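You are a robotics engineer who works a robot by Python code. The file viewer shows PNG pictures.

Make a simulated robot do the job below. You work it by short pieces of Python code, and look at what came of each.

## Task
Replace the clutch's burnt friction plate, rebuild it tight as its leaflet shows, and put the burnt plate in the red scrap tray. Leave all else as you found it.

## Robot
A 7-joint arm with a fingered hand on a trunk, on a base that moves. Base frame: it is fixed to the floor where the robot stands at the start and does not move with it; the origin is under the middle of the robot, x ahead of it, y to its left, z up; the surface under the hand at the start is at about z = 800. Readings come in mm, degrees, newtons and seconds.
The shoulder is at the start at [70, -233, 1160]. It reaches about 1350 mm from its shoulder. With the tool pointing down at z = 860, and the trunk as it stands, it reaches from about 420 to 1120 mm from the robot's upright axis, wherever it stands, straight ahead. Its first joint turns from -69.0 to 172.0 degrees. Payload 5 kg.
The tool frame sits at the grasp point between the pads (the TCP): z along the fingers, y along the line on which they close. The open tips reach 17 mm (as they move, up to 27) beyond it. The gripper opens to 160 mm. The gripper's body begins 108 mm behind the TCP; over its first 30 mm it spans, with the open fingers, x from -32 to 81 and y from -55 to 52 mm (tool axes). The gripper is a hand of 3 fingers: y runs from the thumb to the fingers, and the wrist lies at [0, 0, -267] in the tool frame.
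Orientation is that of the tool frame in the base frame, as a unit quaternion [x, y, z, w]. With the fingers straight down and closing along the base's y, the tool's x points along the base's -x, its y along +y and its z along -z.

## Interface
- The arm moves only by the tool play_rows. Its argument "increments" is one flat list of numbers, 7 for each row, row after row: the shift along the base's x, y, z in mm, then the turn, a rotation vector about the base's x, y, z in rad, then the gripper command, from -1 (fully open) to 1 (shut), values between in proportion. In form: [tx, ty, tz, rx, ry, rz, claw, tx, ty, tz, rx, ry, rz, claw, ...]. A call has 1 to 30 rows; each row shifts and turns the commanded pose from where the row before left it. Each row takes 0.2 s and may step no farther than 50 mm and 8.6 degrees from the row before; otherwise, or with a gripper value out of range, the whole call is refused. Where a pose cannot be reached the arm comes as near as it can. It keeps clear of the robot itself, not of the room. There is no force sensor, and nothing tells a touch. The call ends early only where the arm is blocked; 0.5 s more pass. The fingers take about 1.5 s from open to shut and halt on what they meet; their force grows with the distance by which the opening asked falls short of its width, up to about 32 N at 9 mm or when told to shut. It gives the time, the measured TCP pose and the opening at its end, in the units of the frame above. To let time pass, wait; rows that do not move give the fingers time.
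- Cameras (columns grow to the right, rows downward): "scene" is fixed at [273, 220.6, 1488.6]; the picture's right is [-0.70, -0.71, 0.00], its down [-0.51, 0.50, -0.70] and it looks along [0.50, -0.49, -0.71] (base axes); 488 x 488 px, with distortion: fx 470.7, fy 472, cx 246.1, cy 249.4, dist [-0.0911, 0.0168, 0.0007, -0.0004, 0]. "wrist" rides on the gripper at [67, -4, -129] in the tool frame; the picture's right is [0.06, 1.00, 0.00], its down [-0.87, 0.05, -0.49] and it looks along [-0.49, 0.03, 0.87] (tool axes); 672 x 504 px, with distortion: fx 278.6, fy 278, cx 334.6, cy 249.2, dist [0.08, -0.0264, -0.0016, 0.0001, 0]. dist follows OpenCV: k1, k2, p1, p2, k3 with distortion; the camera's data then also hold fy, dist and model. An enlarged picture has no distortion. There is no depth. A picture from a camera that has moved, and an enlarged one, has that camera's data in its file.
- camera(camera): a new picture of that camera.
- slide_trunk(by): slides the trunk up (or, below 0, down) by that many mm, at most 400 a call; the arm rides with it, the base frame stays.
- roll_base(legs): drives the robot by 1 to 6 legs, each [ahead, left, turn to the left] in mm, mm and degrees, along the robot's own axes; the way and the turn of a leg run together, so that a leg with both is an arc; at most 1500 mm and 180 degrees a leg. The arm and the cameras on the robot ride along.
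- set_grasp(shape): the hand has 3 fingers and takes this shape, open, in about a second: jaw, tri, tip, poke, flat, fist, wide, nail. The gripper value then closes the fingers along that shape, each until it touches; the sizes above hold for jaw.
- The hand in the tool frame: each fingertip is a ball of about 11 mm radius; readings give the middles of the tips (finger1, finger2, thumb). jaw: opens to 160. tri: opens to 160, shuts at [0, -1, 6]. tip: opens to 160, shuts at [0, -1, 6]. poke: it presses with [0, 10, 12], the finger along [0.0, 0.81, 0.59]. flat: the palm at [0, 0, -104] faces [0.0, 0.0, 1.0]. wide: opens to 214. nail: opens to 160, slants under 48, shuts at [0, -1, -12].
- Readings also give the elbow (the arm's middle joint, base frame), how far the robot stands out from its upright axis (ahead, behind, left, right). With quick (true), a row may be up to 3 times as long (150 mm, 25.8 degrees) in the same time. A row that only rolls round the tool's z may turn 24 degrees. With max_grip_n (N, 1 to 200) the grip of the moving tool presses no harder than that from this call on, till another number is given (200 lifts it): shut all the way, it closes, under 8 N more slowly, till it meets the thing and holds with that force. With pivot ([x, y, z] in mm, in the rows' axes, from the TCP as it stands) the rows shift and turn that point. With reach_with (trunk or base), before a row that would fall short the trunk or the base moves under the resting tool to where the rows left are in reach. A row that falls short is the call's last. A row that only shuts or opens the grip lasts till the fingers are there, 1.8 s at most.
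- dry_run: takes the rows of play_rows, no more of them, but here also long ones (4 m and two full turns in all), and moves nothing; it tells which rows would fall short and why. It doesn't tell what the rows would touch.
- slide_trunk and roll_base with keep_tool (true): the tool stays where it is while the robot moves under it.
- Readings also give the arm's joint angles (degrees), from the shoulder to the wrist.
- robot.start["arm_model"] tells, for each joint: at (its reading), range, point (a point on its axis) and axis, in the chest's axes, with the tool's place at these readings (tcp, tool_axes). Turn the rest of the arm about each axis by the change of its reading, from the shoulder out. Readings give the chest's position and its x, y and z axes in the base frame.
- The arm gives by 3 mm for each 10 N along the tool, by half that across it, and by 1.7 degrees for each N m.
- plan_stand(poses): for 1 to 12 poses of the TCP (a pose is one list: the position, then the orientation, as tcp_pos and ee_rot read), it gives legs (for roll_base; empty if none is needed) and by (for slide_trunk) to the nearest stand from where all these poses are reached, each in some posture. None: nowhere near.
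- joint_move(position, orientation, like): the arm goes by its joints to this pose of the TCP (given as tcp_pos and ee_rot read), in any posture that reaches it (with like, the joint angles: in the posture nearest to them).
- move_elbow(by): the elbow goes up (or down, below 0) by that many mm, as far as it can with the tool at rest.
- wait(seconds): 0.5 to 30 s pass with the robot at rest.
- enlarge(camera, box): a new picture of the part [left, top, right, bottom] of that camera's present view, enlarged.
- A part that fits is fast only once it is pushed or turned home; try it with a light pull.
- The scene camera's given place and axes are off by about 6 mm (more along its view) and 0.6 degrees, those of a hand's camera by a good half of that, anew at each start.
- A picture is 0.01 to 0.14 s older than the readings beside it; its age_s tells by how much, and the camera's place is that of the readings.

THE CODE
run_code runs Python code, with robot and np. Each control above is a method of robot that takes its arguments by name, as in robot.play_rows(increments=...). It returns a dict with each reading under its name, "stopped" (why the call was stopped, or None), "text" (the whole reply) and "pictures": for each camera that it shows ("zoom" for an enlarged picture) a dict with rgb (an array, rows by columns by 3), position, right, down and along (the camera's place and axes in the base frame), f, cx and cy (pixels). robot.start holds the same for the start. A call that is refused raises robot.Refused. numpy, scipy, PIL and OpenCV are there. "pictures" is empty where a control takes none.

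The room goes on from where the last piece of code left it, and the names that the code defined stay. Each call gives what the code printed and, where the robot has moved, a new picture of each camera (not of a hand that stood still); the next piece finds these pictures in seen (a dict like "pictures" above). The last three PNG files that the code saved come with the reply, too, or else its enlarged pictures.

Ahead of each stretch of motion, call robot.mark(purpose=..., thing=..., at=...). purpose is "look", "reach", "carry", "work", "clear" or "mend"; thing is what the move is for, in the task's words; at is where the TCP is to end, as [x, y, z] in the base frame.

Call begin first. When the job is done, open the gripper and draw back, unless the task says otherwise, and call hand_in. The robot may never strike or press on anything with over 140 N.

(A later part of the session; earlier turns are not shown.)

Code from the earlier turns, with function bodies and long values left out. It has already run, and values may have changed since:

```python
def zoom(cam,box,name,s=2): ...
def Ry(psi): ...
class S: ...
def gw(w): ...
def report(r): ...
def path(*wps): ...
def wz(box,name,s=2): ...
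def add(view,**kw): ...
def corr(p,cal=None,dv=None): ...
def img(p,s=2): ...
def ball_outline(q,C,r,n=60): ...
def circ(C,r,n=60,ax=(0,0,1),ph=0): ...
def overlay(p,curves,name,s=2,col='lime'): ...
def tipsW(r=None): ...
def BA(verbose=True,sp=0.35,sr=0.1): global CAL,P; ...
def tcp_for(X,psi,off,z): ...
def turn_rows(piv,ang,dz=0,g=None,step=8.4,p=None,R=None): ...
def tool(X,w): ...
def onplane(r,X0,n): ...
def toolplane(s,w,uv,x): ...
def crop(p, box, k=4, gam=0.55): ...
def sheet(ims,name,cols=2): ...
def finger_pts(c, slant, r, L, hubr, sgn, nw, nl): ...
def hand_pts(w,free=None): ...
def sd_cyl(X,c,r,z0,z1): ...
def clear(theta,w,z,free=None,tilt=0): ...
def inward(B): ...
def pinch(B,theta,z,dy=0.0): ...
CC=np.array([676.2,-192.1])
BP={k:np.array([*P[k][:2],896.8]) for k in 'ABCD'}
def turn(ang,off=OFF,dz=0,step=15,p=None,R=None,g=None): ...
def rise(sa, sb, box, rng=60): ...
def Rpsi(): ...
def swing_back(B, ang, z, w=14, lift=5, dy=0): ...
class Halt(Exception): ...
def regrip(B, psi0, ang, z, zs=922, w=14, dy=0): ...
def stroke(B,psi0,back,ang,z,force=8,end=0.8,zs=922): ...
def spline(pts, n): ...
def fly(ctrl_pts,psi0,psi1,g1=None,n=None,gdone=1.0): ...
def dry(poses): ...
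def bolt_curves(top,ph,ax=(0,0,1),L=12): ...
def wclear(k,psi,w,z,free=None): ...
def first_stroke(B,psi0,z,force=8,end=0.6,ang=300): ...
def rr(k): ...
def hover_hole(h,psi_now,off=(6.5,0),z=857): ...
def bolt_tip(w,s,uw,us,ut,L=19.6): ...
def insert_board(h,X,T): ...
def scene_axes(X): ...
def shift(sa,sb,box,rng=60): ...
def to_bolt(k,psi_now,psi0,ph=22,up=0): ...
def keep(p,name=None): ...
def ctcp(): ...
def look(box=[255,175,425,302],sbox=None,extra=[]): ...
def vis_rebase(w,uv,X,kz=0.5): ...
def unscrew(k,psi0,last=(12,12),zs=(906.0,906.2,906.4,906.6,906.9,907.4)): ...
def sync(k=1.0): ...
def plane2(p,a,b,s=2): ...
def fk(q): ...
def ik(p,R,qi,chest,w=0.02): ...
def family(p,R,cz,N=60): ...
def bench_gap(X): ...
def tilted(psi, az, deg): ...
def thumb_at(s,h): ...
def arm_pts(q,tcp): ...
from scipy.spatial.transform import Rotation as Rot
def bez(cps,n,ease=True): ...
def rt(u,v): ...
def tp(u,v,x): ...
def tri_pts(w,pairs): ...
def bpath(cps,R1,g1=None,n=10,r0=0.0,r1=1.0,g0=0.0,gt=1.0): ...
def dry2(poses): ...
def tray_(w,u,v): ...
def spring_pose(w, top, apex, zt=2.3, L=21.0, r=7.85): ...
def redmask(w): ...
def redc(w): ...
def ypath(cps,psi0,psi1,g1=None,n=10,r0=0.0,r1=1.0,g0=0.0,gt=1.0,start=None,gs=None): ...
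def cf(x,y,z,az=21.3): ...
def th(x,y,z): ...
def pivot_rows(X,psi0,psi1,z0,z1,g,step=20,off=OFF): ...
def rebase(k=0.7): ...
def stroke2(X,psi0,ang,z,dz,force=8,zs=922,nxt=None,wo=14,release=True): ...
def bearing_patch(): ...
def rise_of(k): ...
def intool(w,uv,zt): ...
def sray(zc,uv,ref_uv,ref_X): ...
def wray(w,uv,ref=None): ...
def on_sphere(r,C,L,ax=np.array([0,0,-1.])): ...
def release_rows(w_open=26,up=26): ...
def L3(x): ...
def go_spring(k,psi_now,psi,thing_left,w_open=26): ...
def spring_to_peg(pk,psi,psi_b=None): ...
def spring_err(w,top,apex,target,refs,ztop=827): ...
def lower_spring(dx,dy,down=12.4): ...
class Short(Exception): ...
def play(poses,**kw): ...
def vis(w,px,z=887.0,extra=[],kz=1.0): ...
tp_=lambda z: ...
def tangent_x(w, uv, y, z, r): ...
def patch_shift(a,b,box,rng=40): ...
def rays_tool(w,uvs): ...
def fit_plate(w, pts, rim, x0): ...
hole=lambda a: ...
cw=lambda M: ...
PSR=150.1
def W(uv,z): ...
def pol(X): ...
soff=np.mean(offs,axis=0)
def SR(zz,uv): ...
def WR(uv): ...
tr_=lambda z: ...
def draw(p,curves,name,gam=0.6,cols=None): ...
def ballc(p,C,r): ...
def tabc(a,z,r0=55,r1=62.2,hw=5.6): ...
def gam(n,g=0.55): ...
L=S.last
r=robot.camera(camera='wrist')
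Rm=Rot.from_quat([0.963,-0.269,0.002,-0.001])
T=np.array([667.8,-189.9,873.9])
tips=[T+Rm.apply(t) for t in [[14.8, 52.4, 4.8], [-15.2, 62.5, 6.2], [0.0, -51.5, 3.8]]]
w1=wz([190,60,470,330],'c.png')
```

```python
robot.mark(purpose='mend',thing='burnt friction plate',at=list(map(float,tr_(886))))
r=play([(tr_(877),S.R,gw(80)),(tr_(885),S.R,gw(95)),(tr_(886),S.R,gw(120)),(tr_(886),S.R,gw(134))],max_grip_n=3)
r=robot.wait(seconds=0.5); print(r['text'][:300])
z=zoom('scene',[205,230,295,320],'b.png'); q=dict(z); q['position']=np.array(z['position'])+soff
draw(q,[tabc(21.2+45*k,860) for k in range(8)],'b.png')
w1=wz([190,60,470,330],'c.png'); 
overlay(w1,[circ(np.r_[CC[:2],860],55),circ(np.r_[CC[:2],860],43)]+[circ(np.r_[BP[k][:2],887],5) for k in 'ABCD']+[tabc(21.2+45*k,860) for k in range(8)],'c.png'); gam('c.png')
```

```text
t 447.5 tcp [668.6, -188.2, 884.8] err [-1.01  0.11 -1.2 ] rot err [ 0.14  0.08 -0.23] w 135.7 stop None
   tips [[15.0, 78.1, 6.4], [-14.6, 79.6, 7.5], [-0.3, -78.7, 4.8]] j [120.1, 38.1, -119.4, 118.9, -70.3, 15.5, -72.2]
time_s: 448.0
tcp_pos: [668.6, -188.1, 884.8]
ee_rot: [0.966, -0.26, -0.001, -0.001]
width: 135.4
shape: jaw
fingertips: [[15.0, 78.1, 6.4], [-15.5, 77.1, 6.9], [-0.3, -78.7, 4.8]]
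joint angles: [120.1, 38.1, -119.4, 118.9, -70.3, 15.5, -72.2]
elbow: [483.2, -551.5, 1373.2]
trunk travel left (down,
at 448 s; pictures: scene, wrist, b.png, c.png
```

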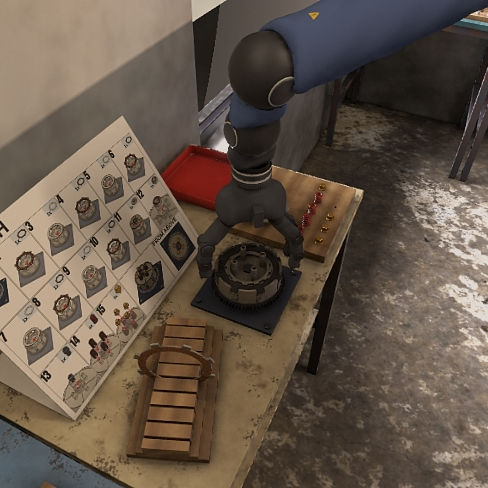

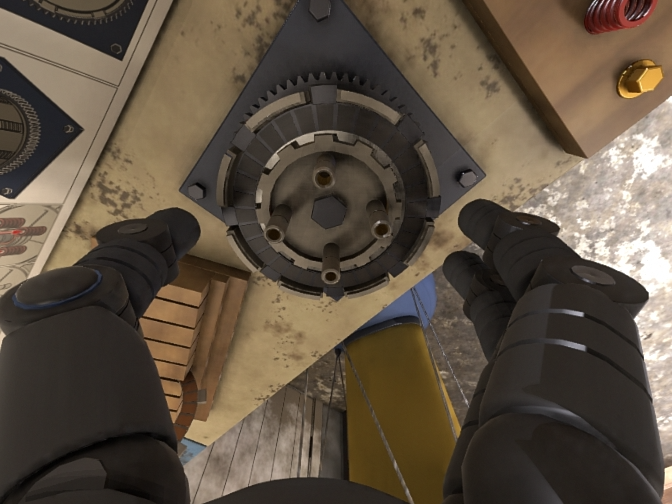

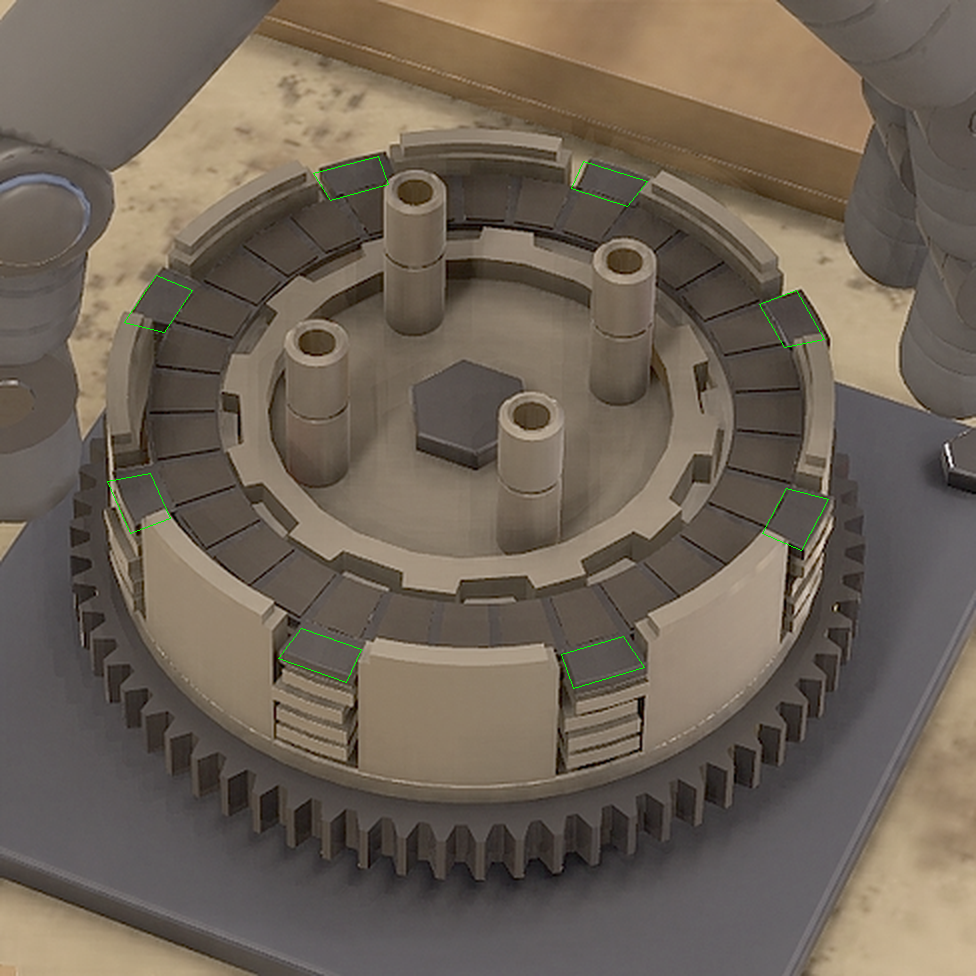

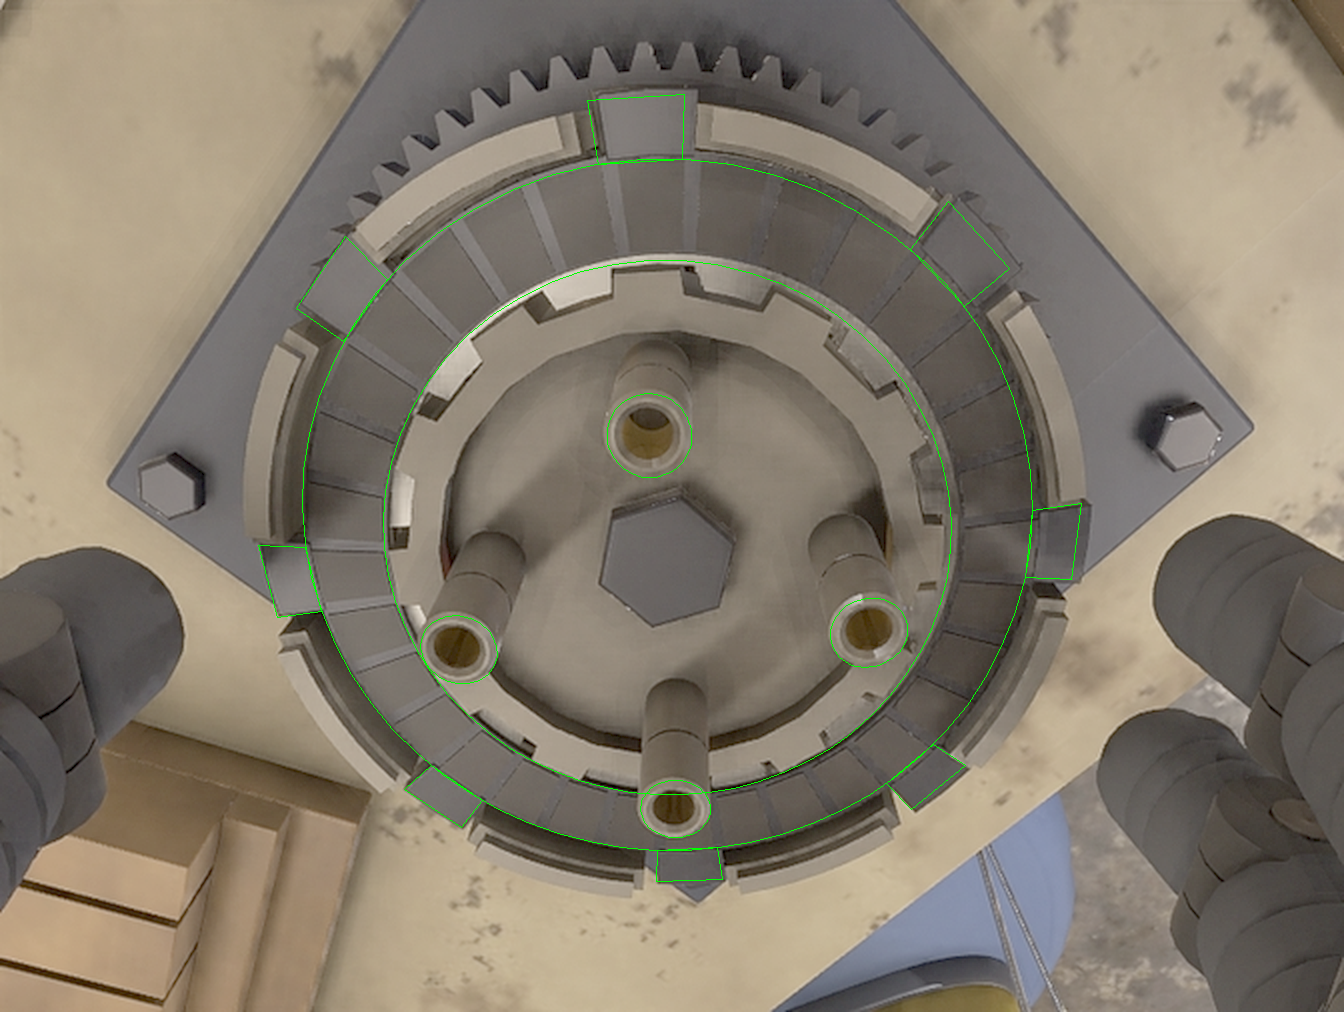

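```python
robot.mark(purpose='reach',thing='burnt friction plate',at=list(map(float,tr_(864.0))))
r=play([(tr_(876),S.R,gw(134)),(tr_(867),S.R,gw(134)),(tr_(864.0),S.R,gw(134))],max_grip_n=10)
w1=wz([190,60,470,330],'c.png'); 
overlay(w1,[circ(np.r_[CC[:2],860],55),circ(np.r_[CC[:2],860],43)]+[circ(np.r_[BP[k][:2],887],5) for k in 'ABCD']+[tabc(21.2+45*k,860) for k in range(8)],'c.png'); gam('c.png')
L=S.last; Rm=Rot.from_quat(L['ee_rot']); T=np.array(L['tcp_pos'])
tips=[T+Rm.apply(t) for t in L['fingertips']]; print(np.round(tips,1),[np.round(pol(t),1) for t in tips])
for box,nm in (([240,225,321,306],'b.png'),([185,235,266,316],'a.png')):
    z=zoom('scene',box,nm); q=dict(z); q['position']=np.array(z['position'])+soff
    cur=[ballc(q,t,r) for t,r in zip(tips,(10,10,11.5))]+[tabc(21.2+45*k,860) for k in range(8)]
    draw(q,cur,nm,cols=['red']*3+['lime']*8+['cyan']*5)
```

```text
t 449.0 tcp [669.7, -189.5, 862.4] err [ 0.09 -1.19 -1.6 ] rot err [ 0.14  0.08 -0.23] w 135.4 stop None
   tips [[15.0, 78.1, 6.4], [-15.5, 77.1, 6.9], [-0.3, -78.7, 4.8]] j [118.3, 38.1, -119.9, 118.8, -69.5, 13.5, -72.3]
[[ 643.5 -264.6  855.9]
 [ 617.6 -248.4  855.4]
 [ 708.9 -121.3  857.7]] [array([ 79.5, 245.7]), array([ 81.3, 223.8]), array([78. , 65.2])]
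at 449 s; pictures: scene, wrist, c.png, b.png, a.png
```

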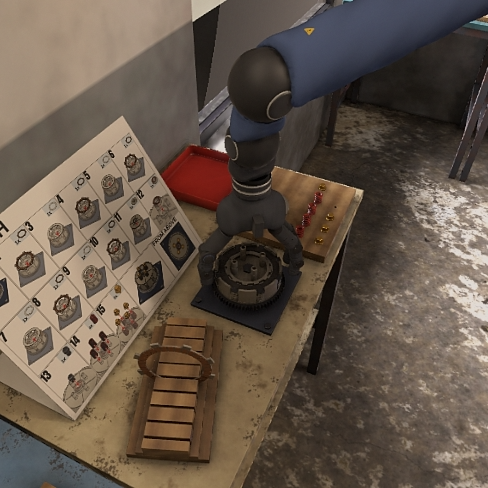

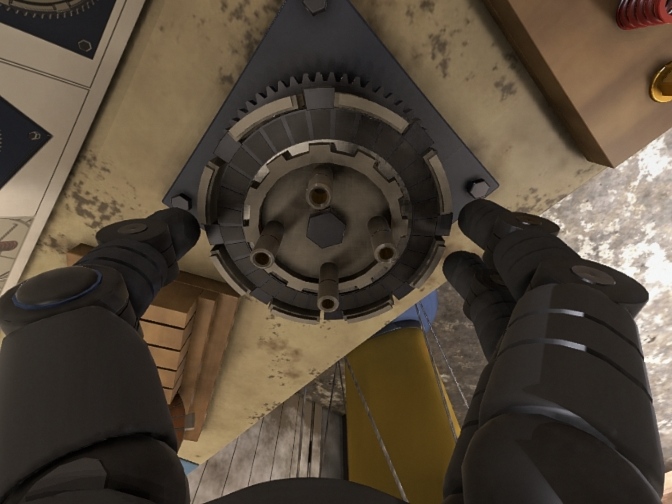

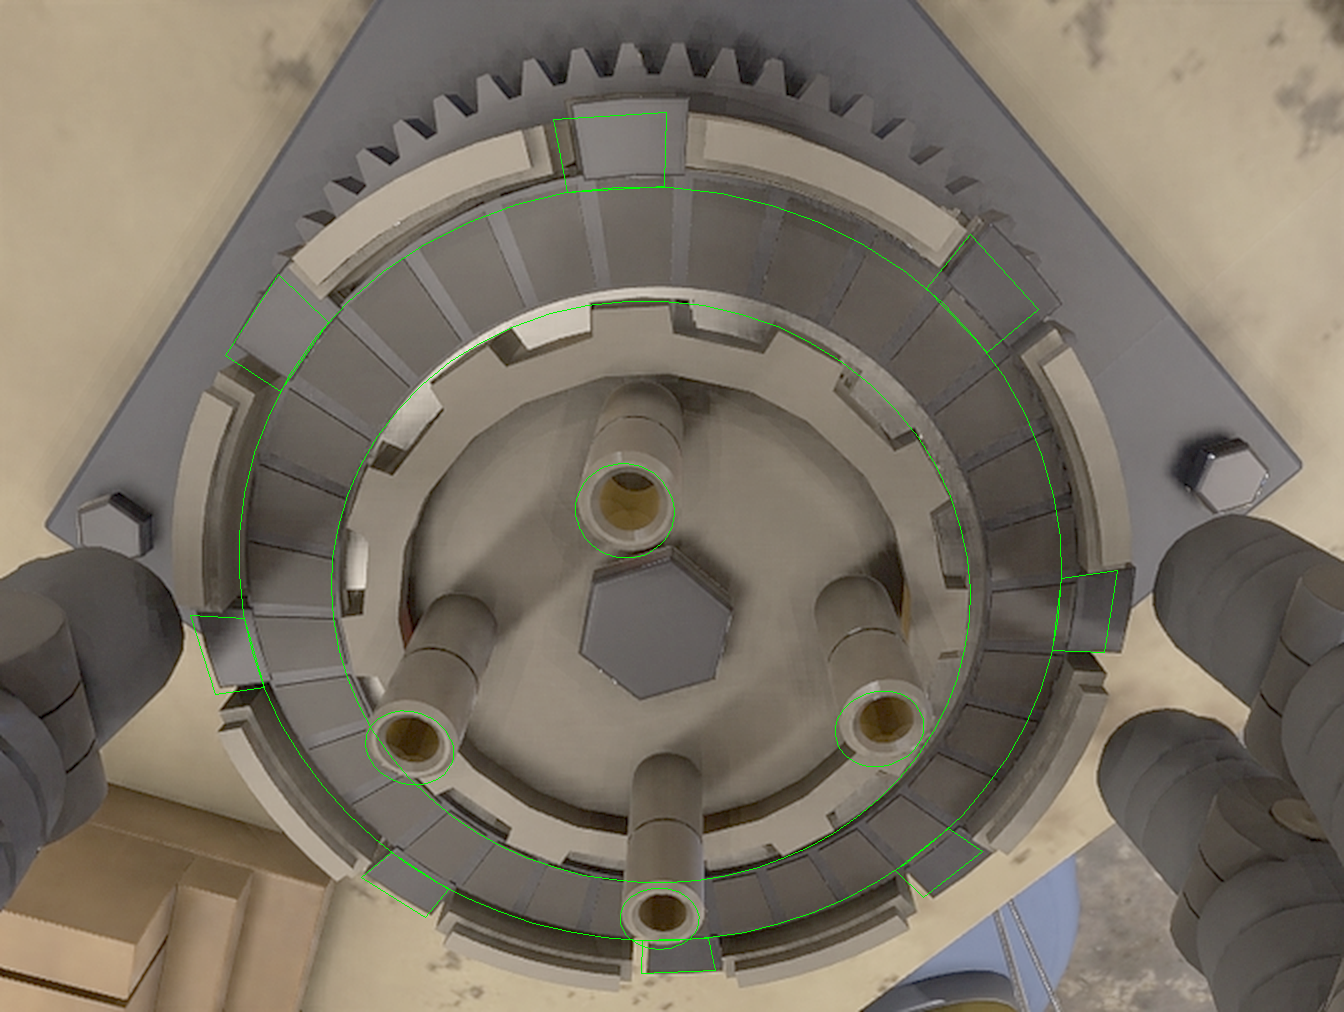

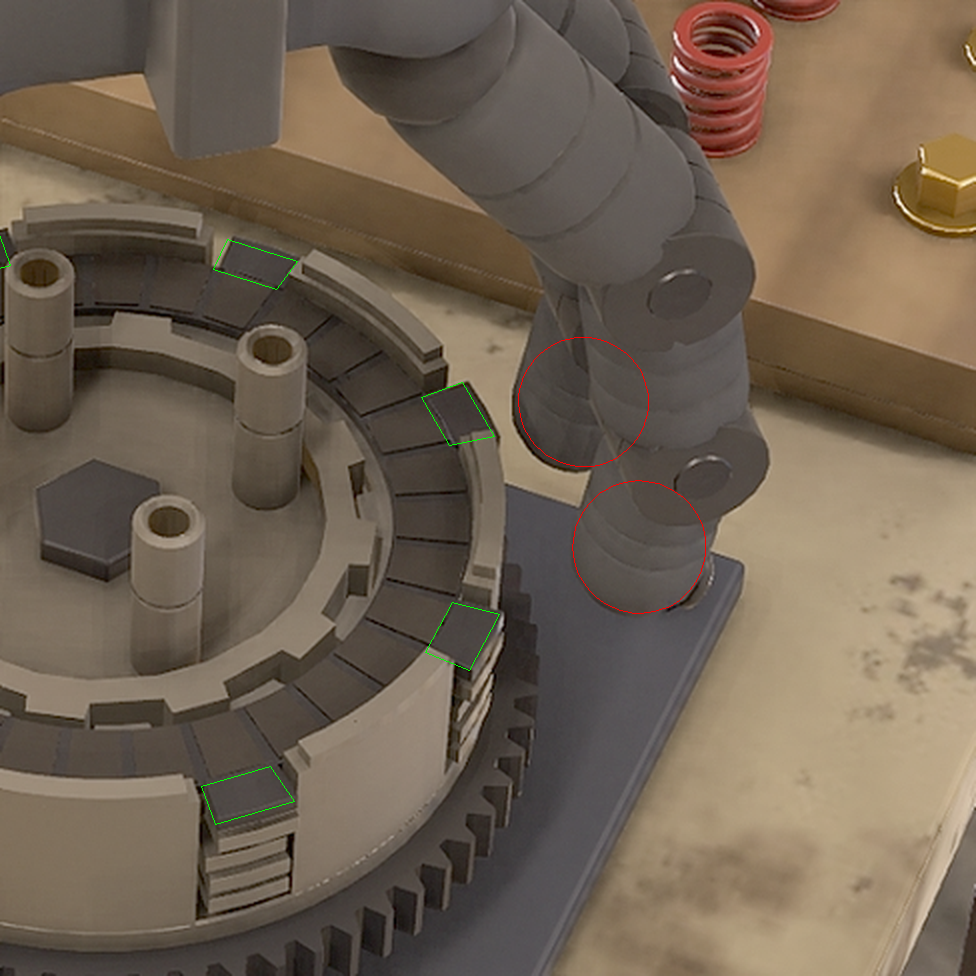

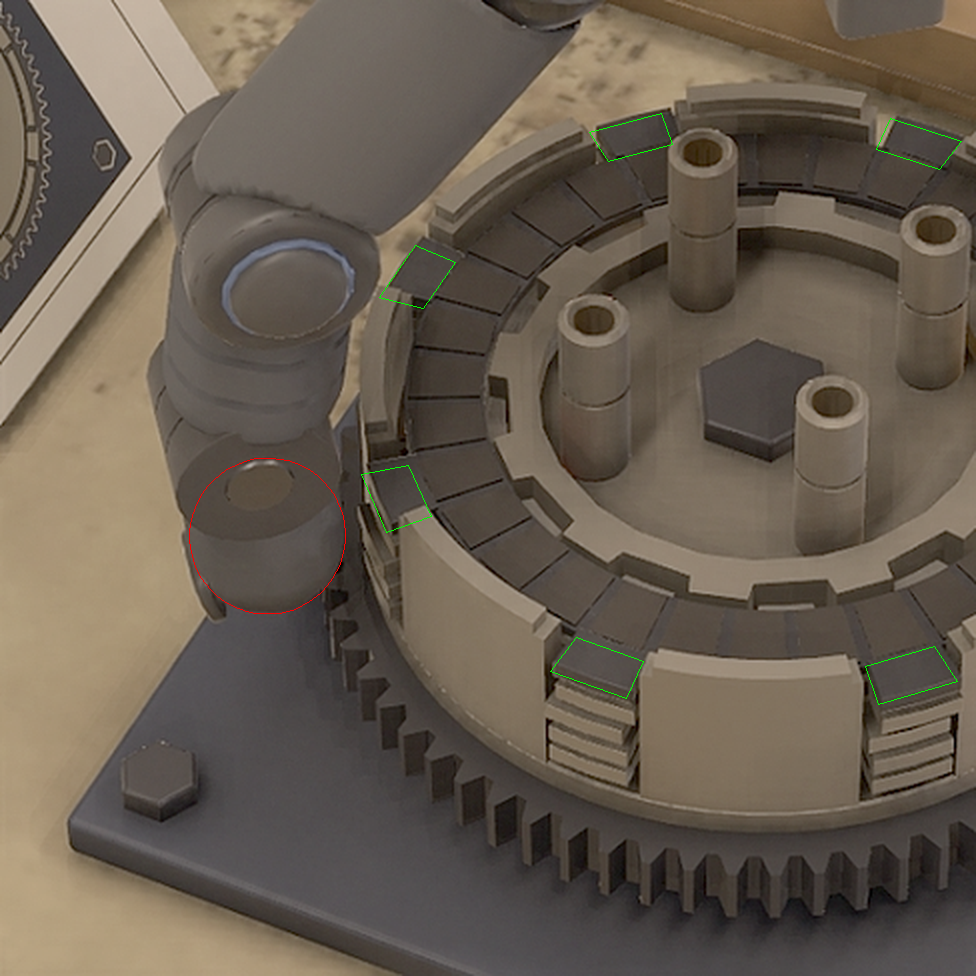

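```python
def chk(show=True):
    L=S.last; Rm=Rot.from_quat(L['ee_rot']); T=np.array(L['tcp_pos'])
    tips=[T+Rm.apply(t) for t in L['fingertips']]; print(np.round(tips,1),[np.round(pol(t),1) for t in tips])
    z=zoom('scene',[200,225,300,325],'s.png'); q=dict(z); q['position']=np.array(z['position'])+soff
    cur=[ballc(q,t,r) for t,r in zip(tips,(10,10,11.5))]+[tabc(21.2+45*k,860) for k in range(8)]
    draw(q,cur,'s.png',cols=['red']*3+['lime']*8)
    a=wz([170,185,282,269],'a.png'); b=wz([395,180,507,264],'b.png'); gam('a.png');gam('b.png')
robot.mark(purpose='reach',thing='burnt friction plate',at=list(map(float,tr_(864.0))))
r=play([(tr_(864.0),S.R,gw(126)),(tr_(864.0),S.R,gw(118)),(tr_(864.0),S.R,gw(118))],max_grip_n=10)
chk()
```

```text
t 451.1 tcp [670.9, -189.5, 865.8] err [ 1.29 -1.19  1.8 ] rot err [ 0.33 -0.09 -0.01] w 116.1 stop None
   tips [[14.9, 70.3, 6.2], [-14.6, 65.8, 7.3], [-0.2, -69.6, 5.5]] j [118.4, 38.3, -119.8, 118.9, -69.5, 13.5, -72.6]
[[ 648.8 -257.8  859.2]
 [ 625.4 -239.2  858.1]
 [ 705.4 -129.   860.7]] [array([ 71.2, 247.4]), array([ 69.2, 222.9]), array([69.5, 65.1])]
at 452 s; pictures: scene, wrist, s.png, a.png, b.png
```

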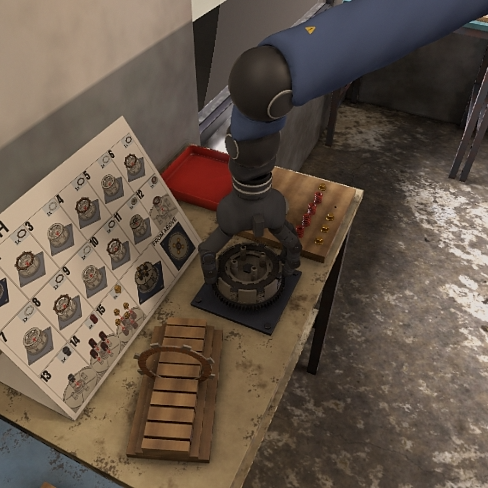

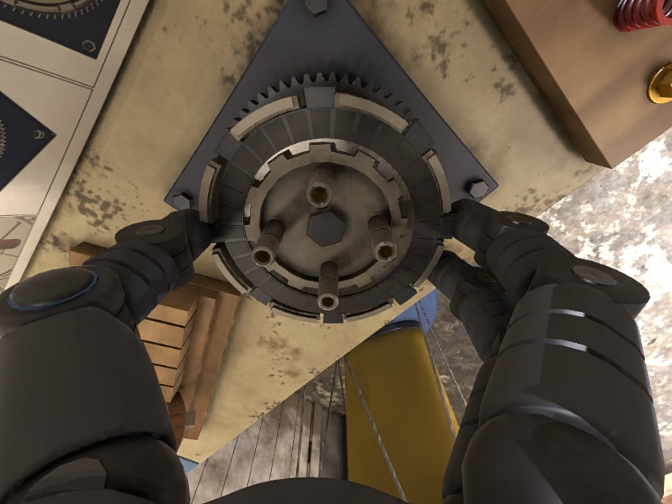

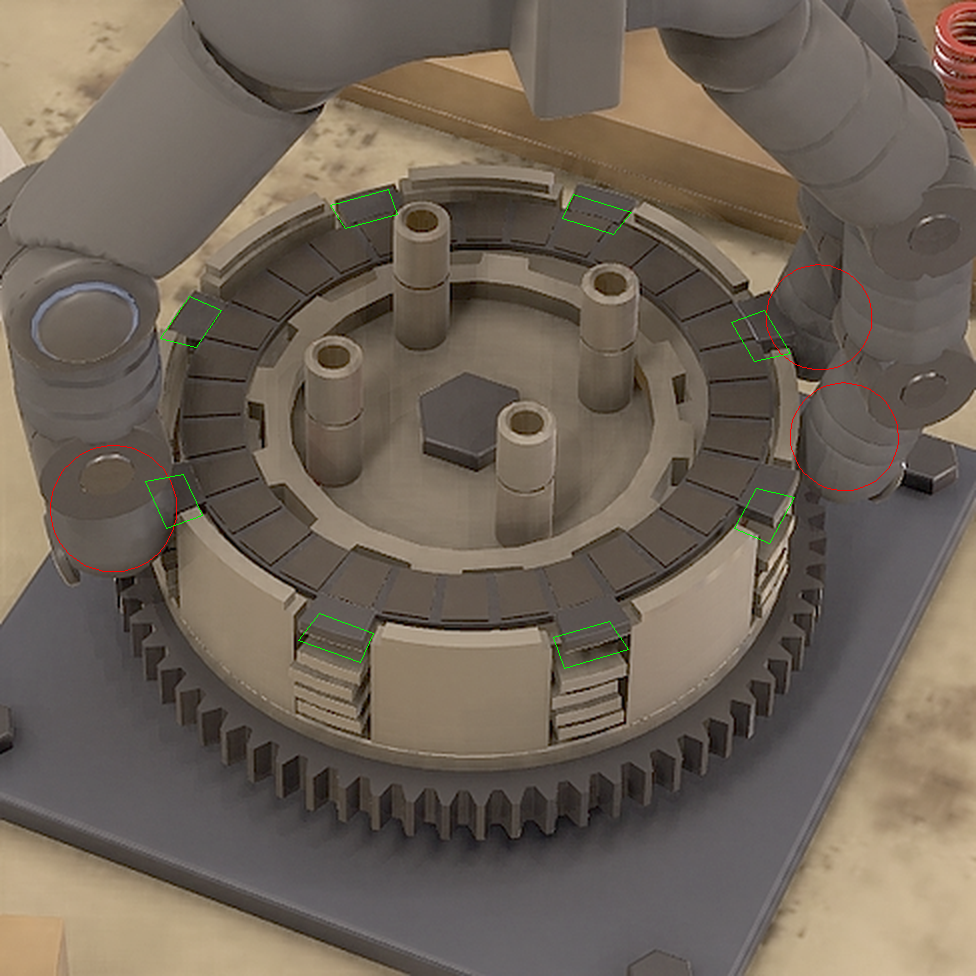

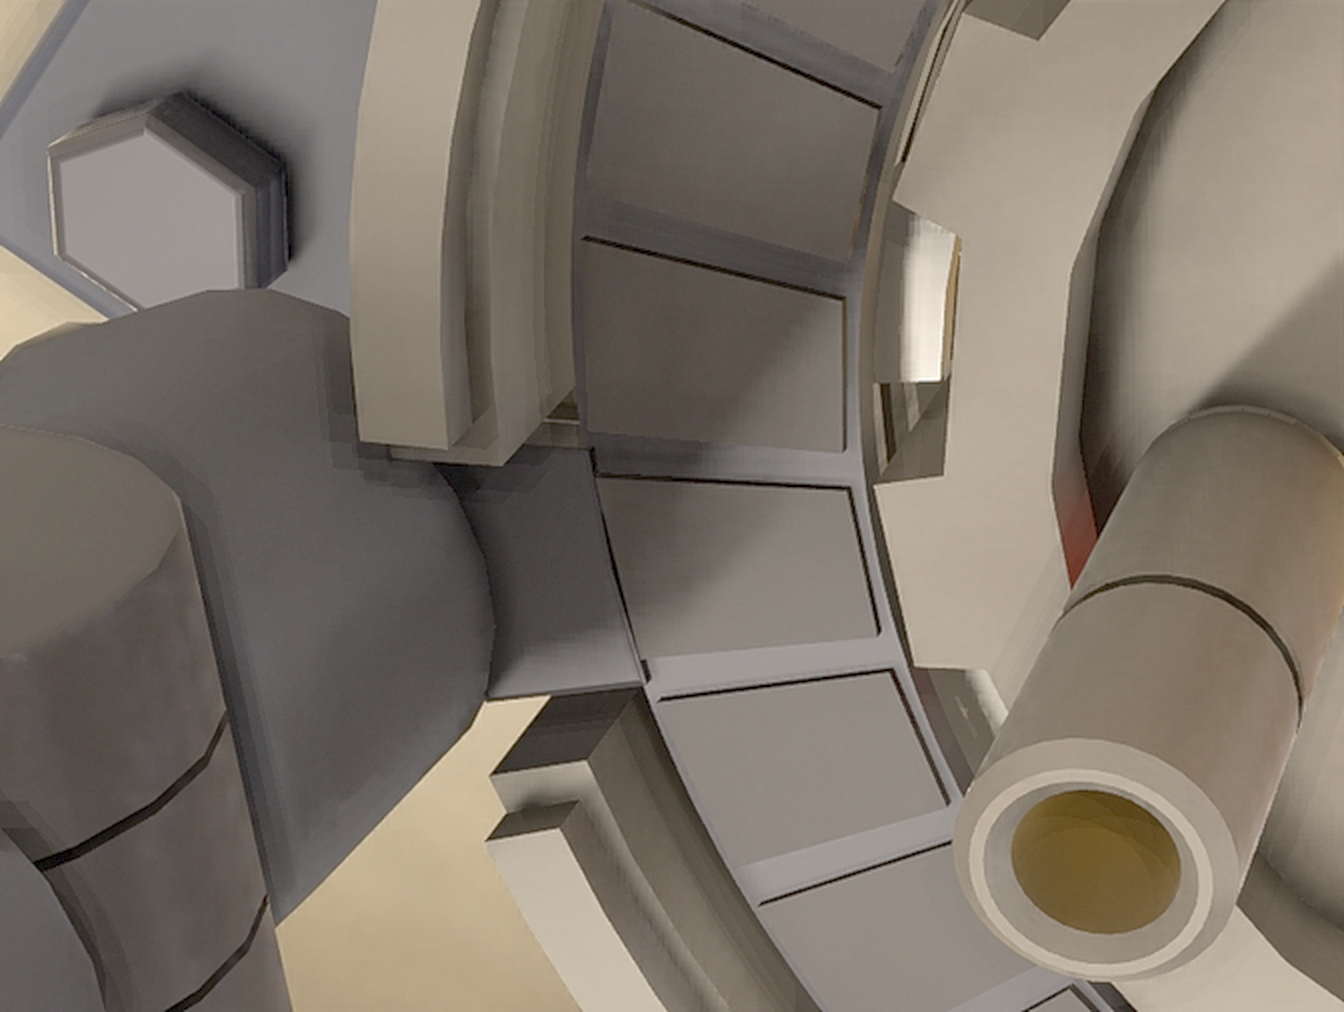

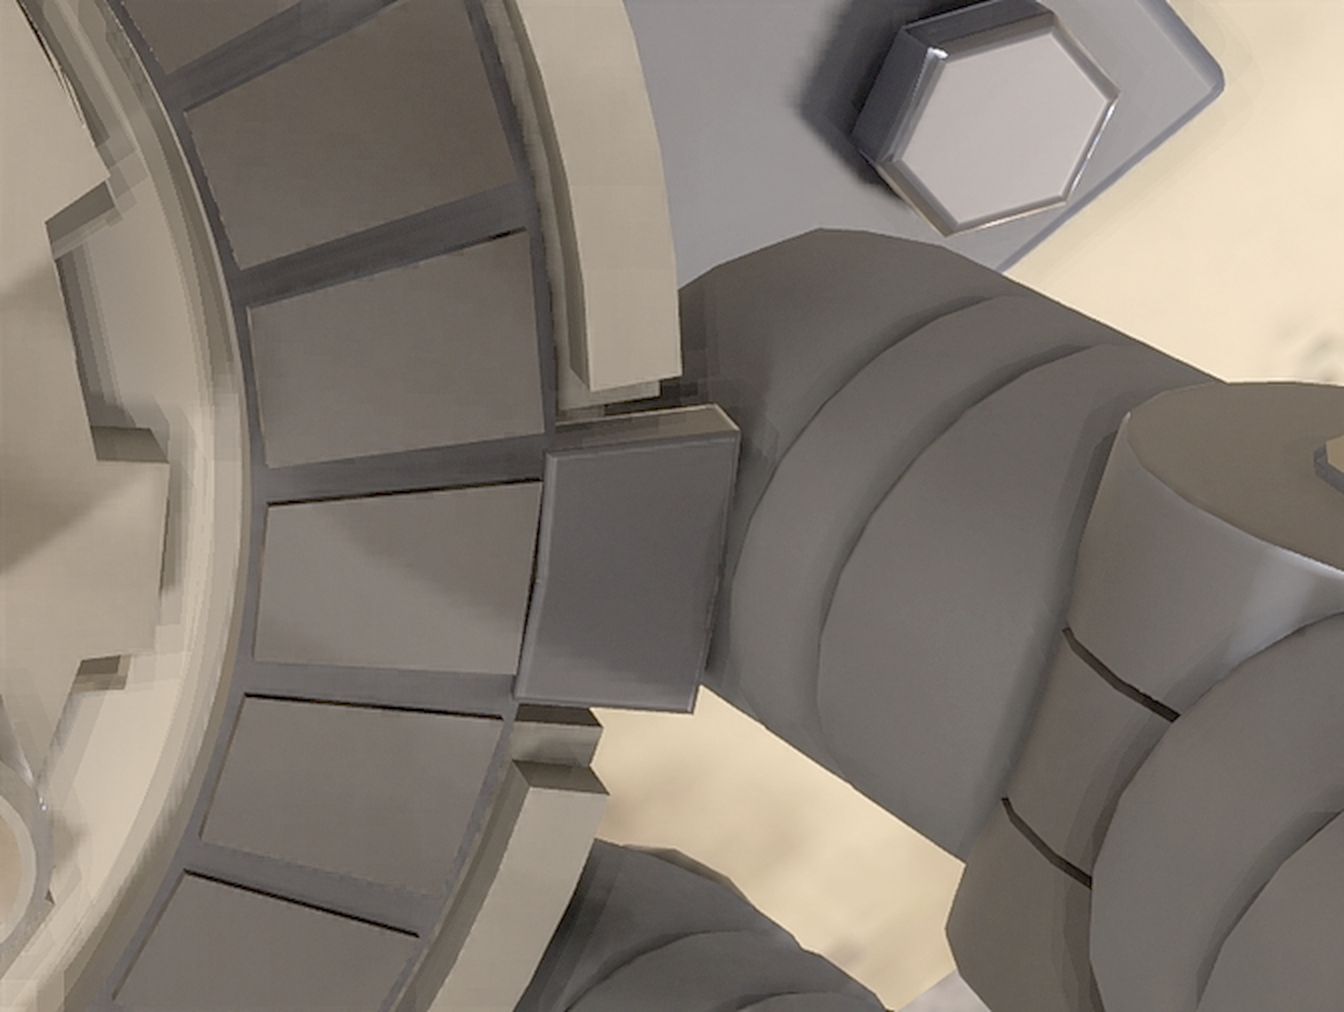

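```python
robot.mark(purpose='carry',thing='burnt friction plate',at=list(map(float,tr_(873.0))))
r=play([(tr_(z),S.R,gw(118)) for z in (866,868,870,871.5,873)],max_grip_n=10)
chk()
```

```text
t 453.2 tcp [668.2, -189.5, 873.6] err [-1.41 -1.19  0.6 ] rot err [ 0.19 -0.17 -0.37] w 118.0 stop None
   tips [[14.9, 70.3, 6.2], [-14.8, 69.1, 7.5], [-0.2, -69.6, 5.5]] j [119.0, 38.3, -119.4, 118.9, -70.1, 14.3, -72.2]
[[ 645.7 -257.7  867.1]
 [ 620.6 -241.7  865.8]
 [ 703.1 -129.3  868.4]] [array([ 72.4, 245. ]), array([ 74.5, 221.7]), array([68.4, 66.8])]
at 454 s; pictures: scene, wrist, s.png, a.png, b.png
```

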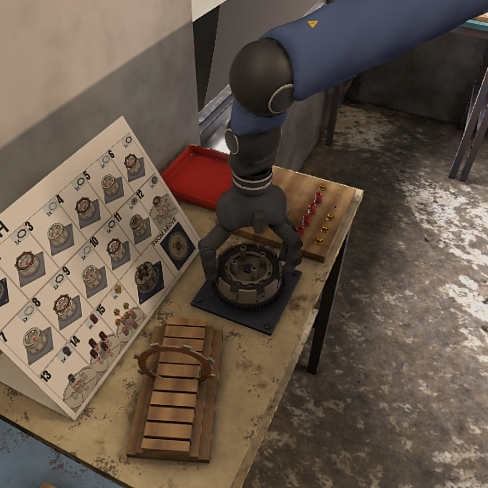

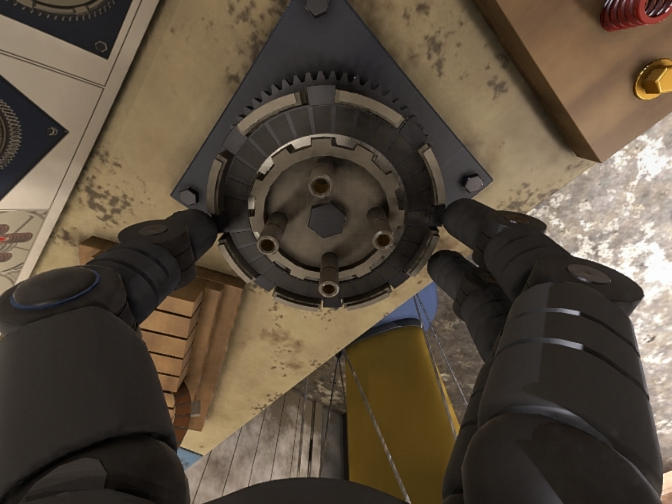

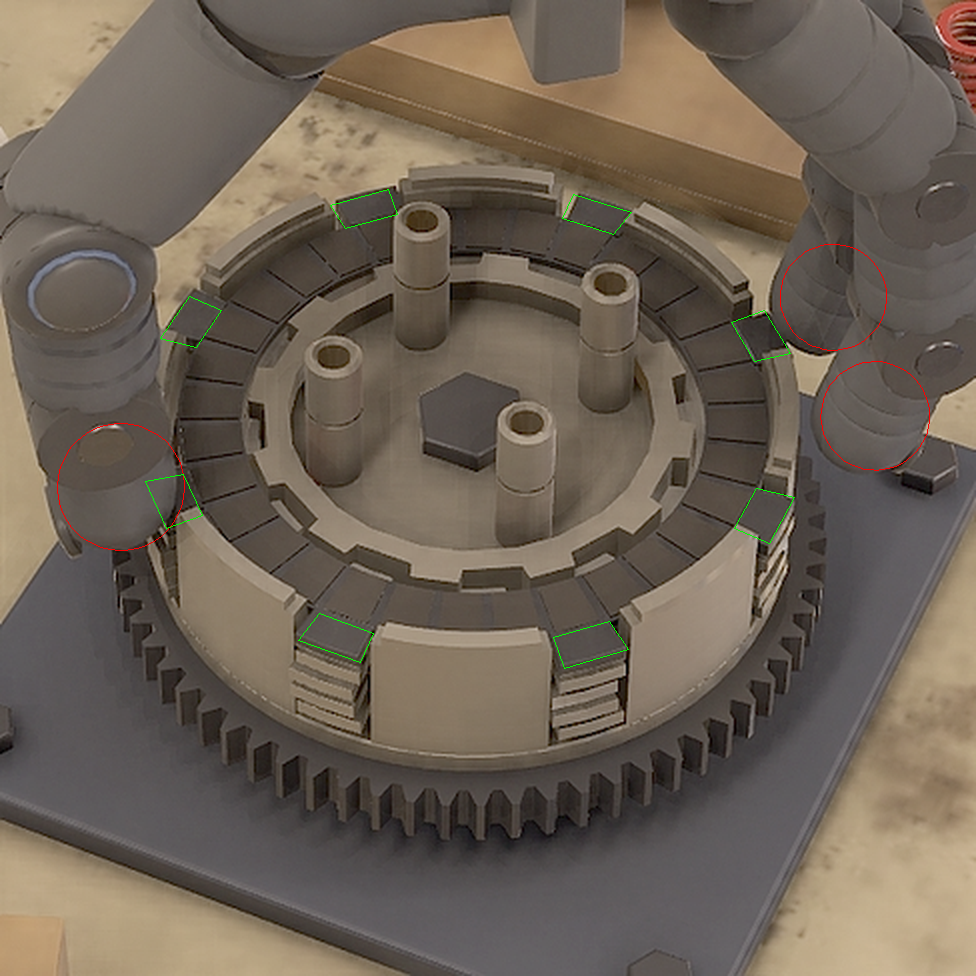

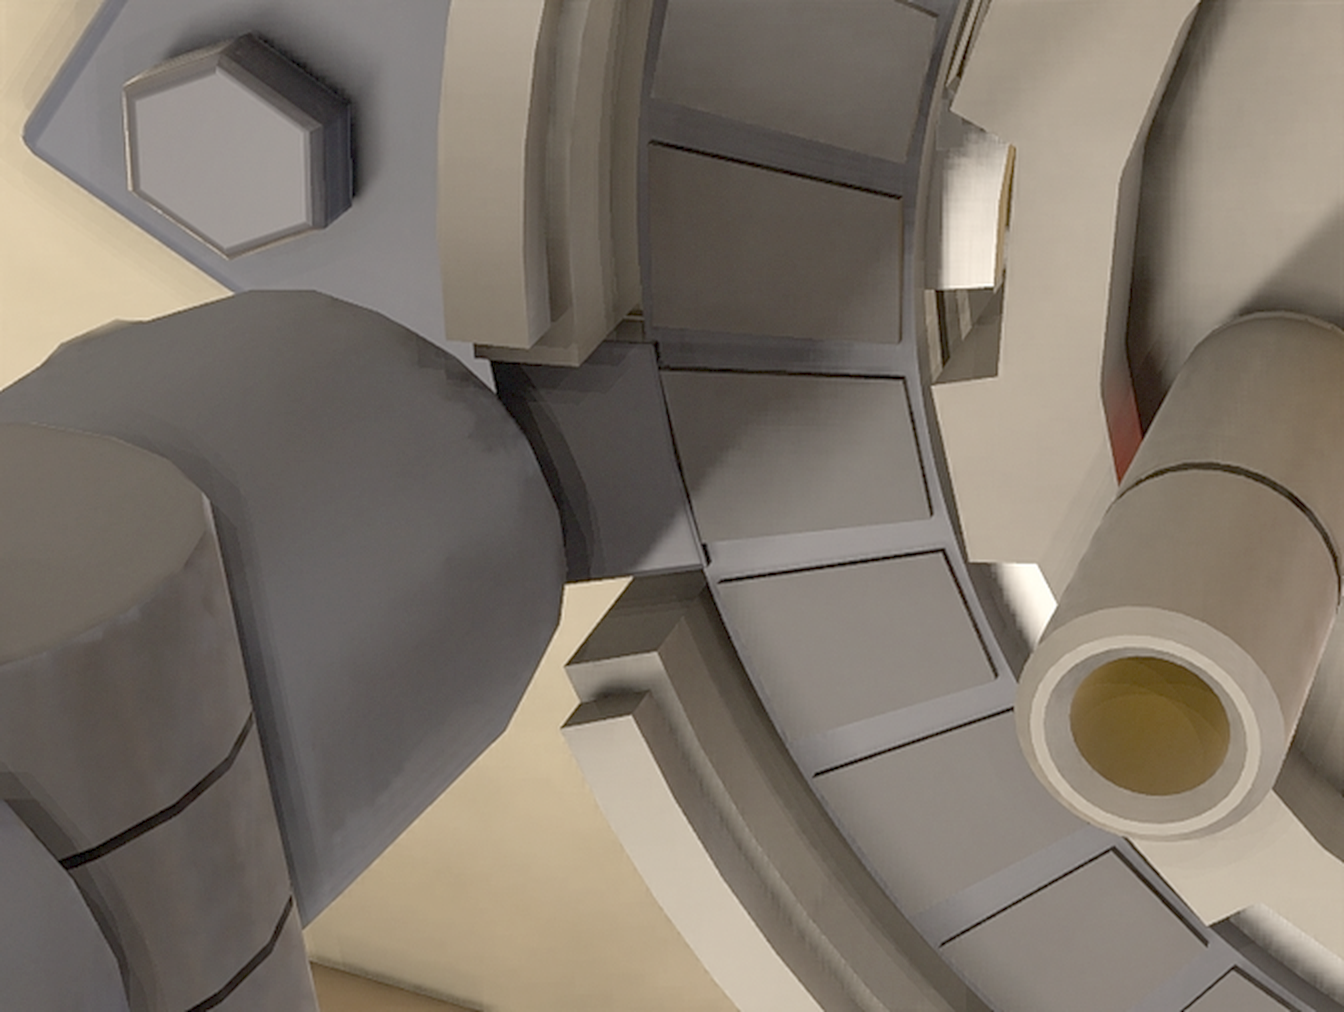

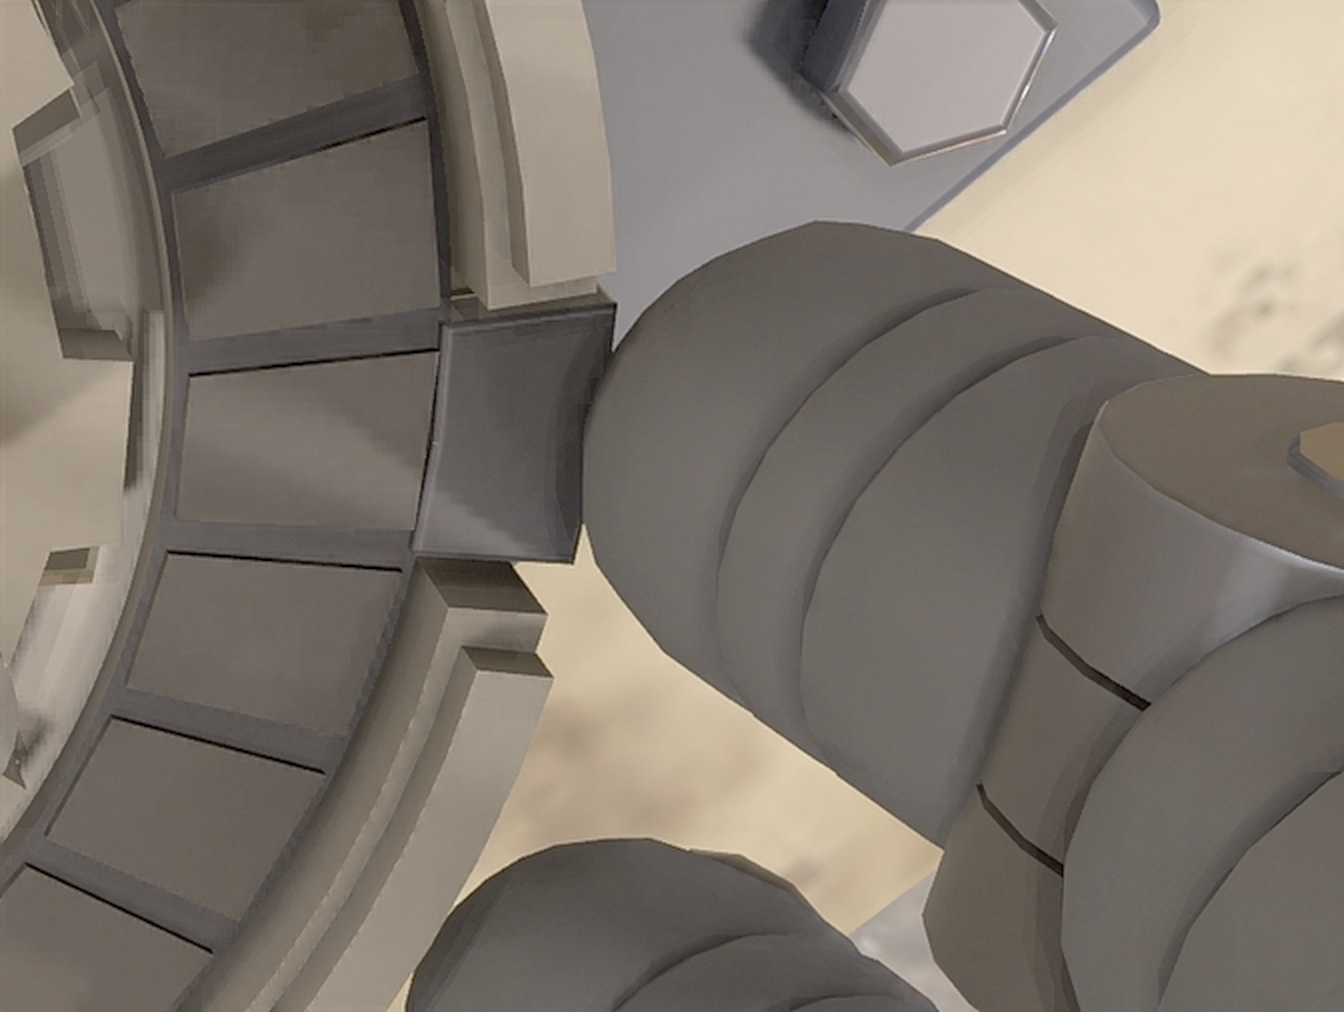

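```python
u66=np.array([np.cos(np.radians(66.2)),np.sin(np.radians(66.2)),0])
RR0=Ry(PSR); print(RR0.apply([0,-1,0]))
# roll so that the thumb side goes down by 0.7 deg
axr=np.cross([0,0,1],u66)
RR=Rot.from_rotvec(np.radians(0.7)*axr)*RR0
print(RR.apply([0,-70,5]),RR.apply([15,70,6.2]))
tq=lambda z: tr_(z)+1.6*u66
robot.mark(purpose='mend',thing='burnt friction plate',at=list(map(float,tq(865.2))))
r=play([(tq(873.5),RR,gw(130)),(tq(870),RR,gw(130)),(tq(865.2),RR,gw(130))],max_grip_n=3)
wl=wz([150,175,262,259],'a.png'); wr=wz([410,175,522,259],'b.png'); gam('a.png');gam('b.png')
wc=wz([190,60,470,330],'c.png'); gam('c.png')
sl=zoom('scene',[185,235,266,316],'d.png'); sr=zoom('scene',[240,225,321,306],'e.png'); gam('d.png');gam('e.png')
```

```text
[0.5  0.87 0.  ]
[34.87 60.62 -5.85] [-21.92 -68.22  -5.33]
t 454.7 tcp [670.7, -187.6, 864.3] err [ 0.44 -0.75 -0.9 ] rot err [ 0.01  0.   -0.23] w 128.8 stop None
   tips [[14.8, 75.0, 6.3], [-14.7, 75.3, 7.4], [0.5, -77.6, 5.0]] j [118.2, 37.5, -119.6, 118.5, -70.3, 13.8, -72.1]
at 455 s; pictures: scene, wrist, c.png, d.png, e.png
```

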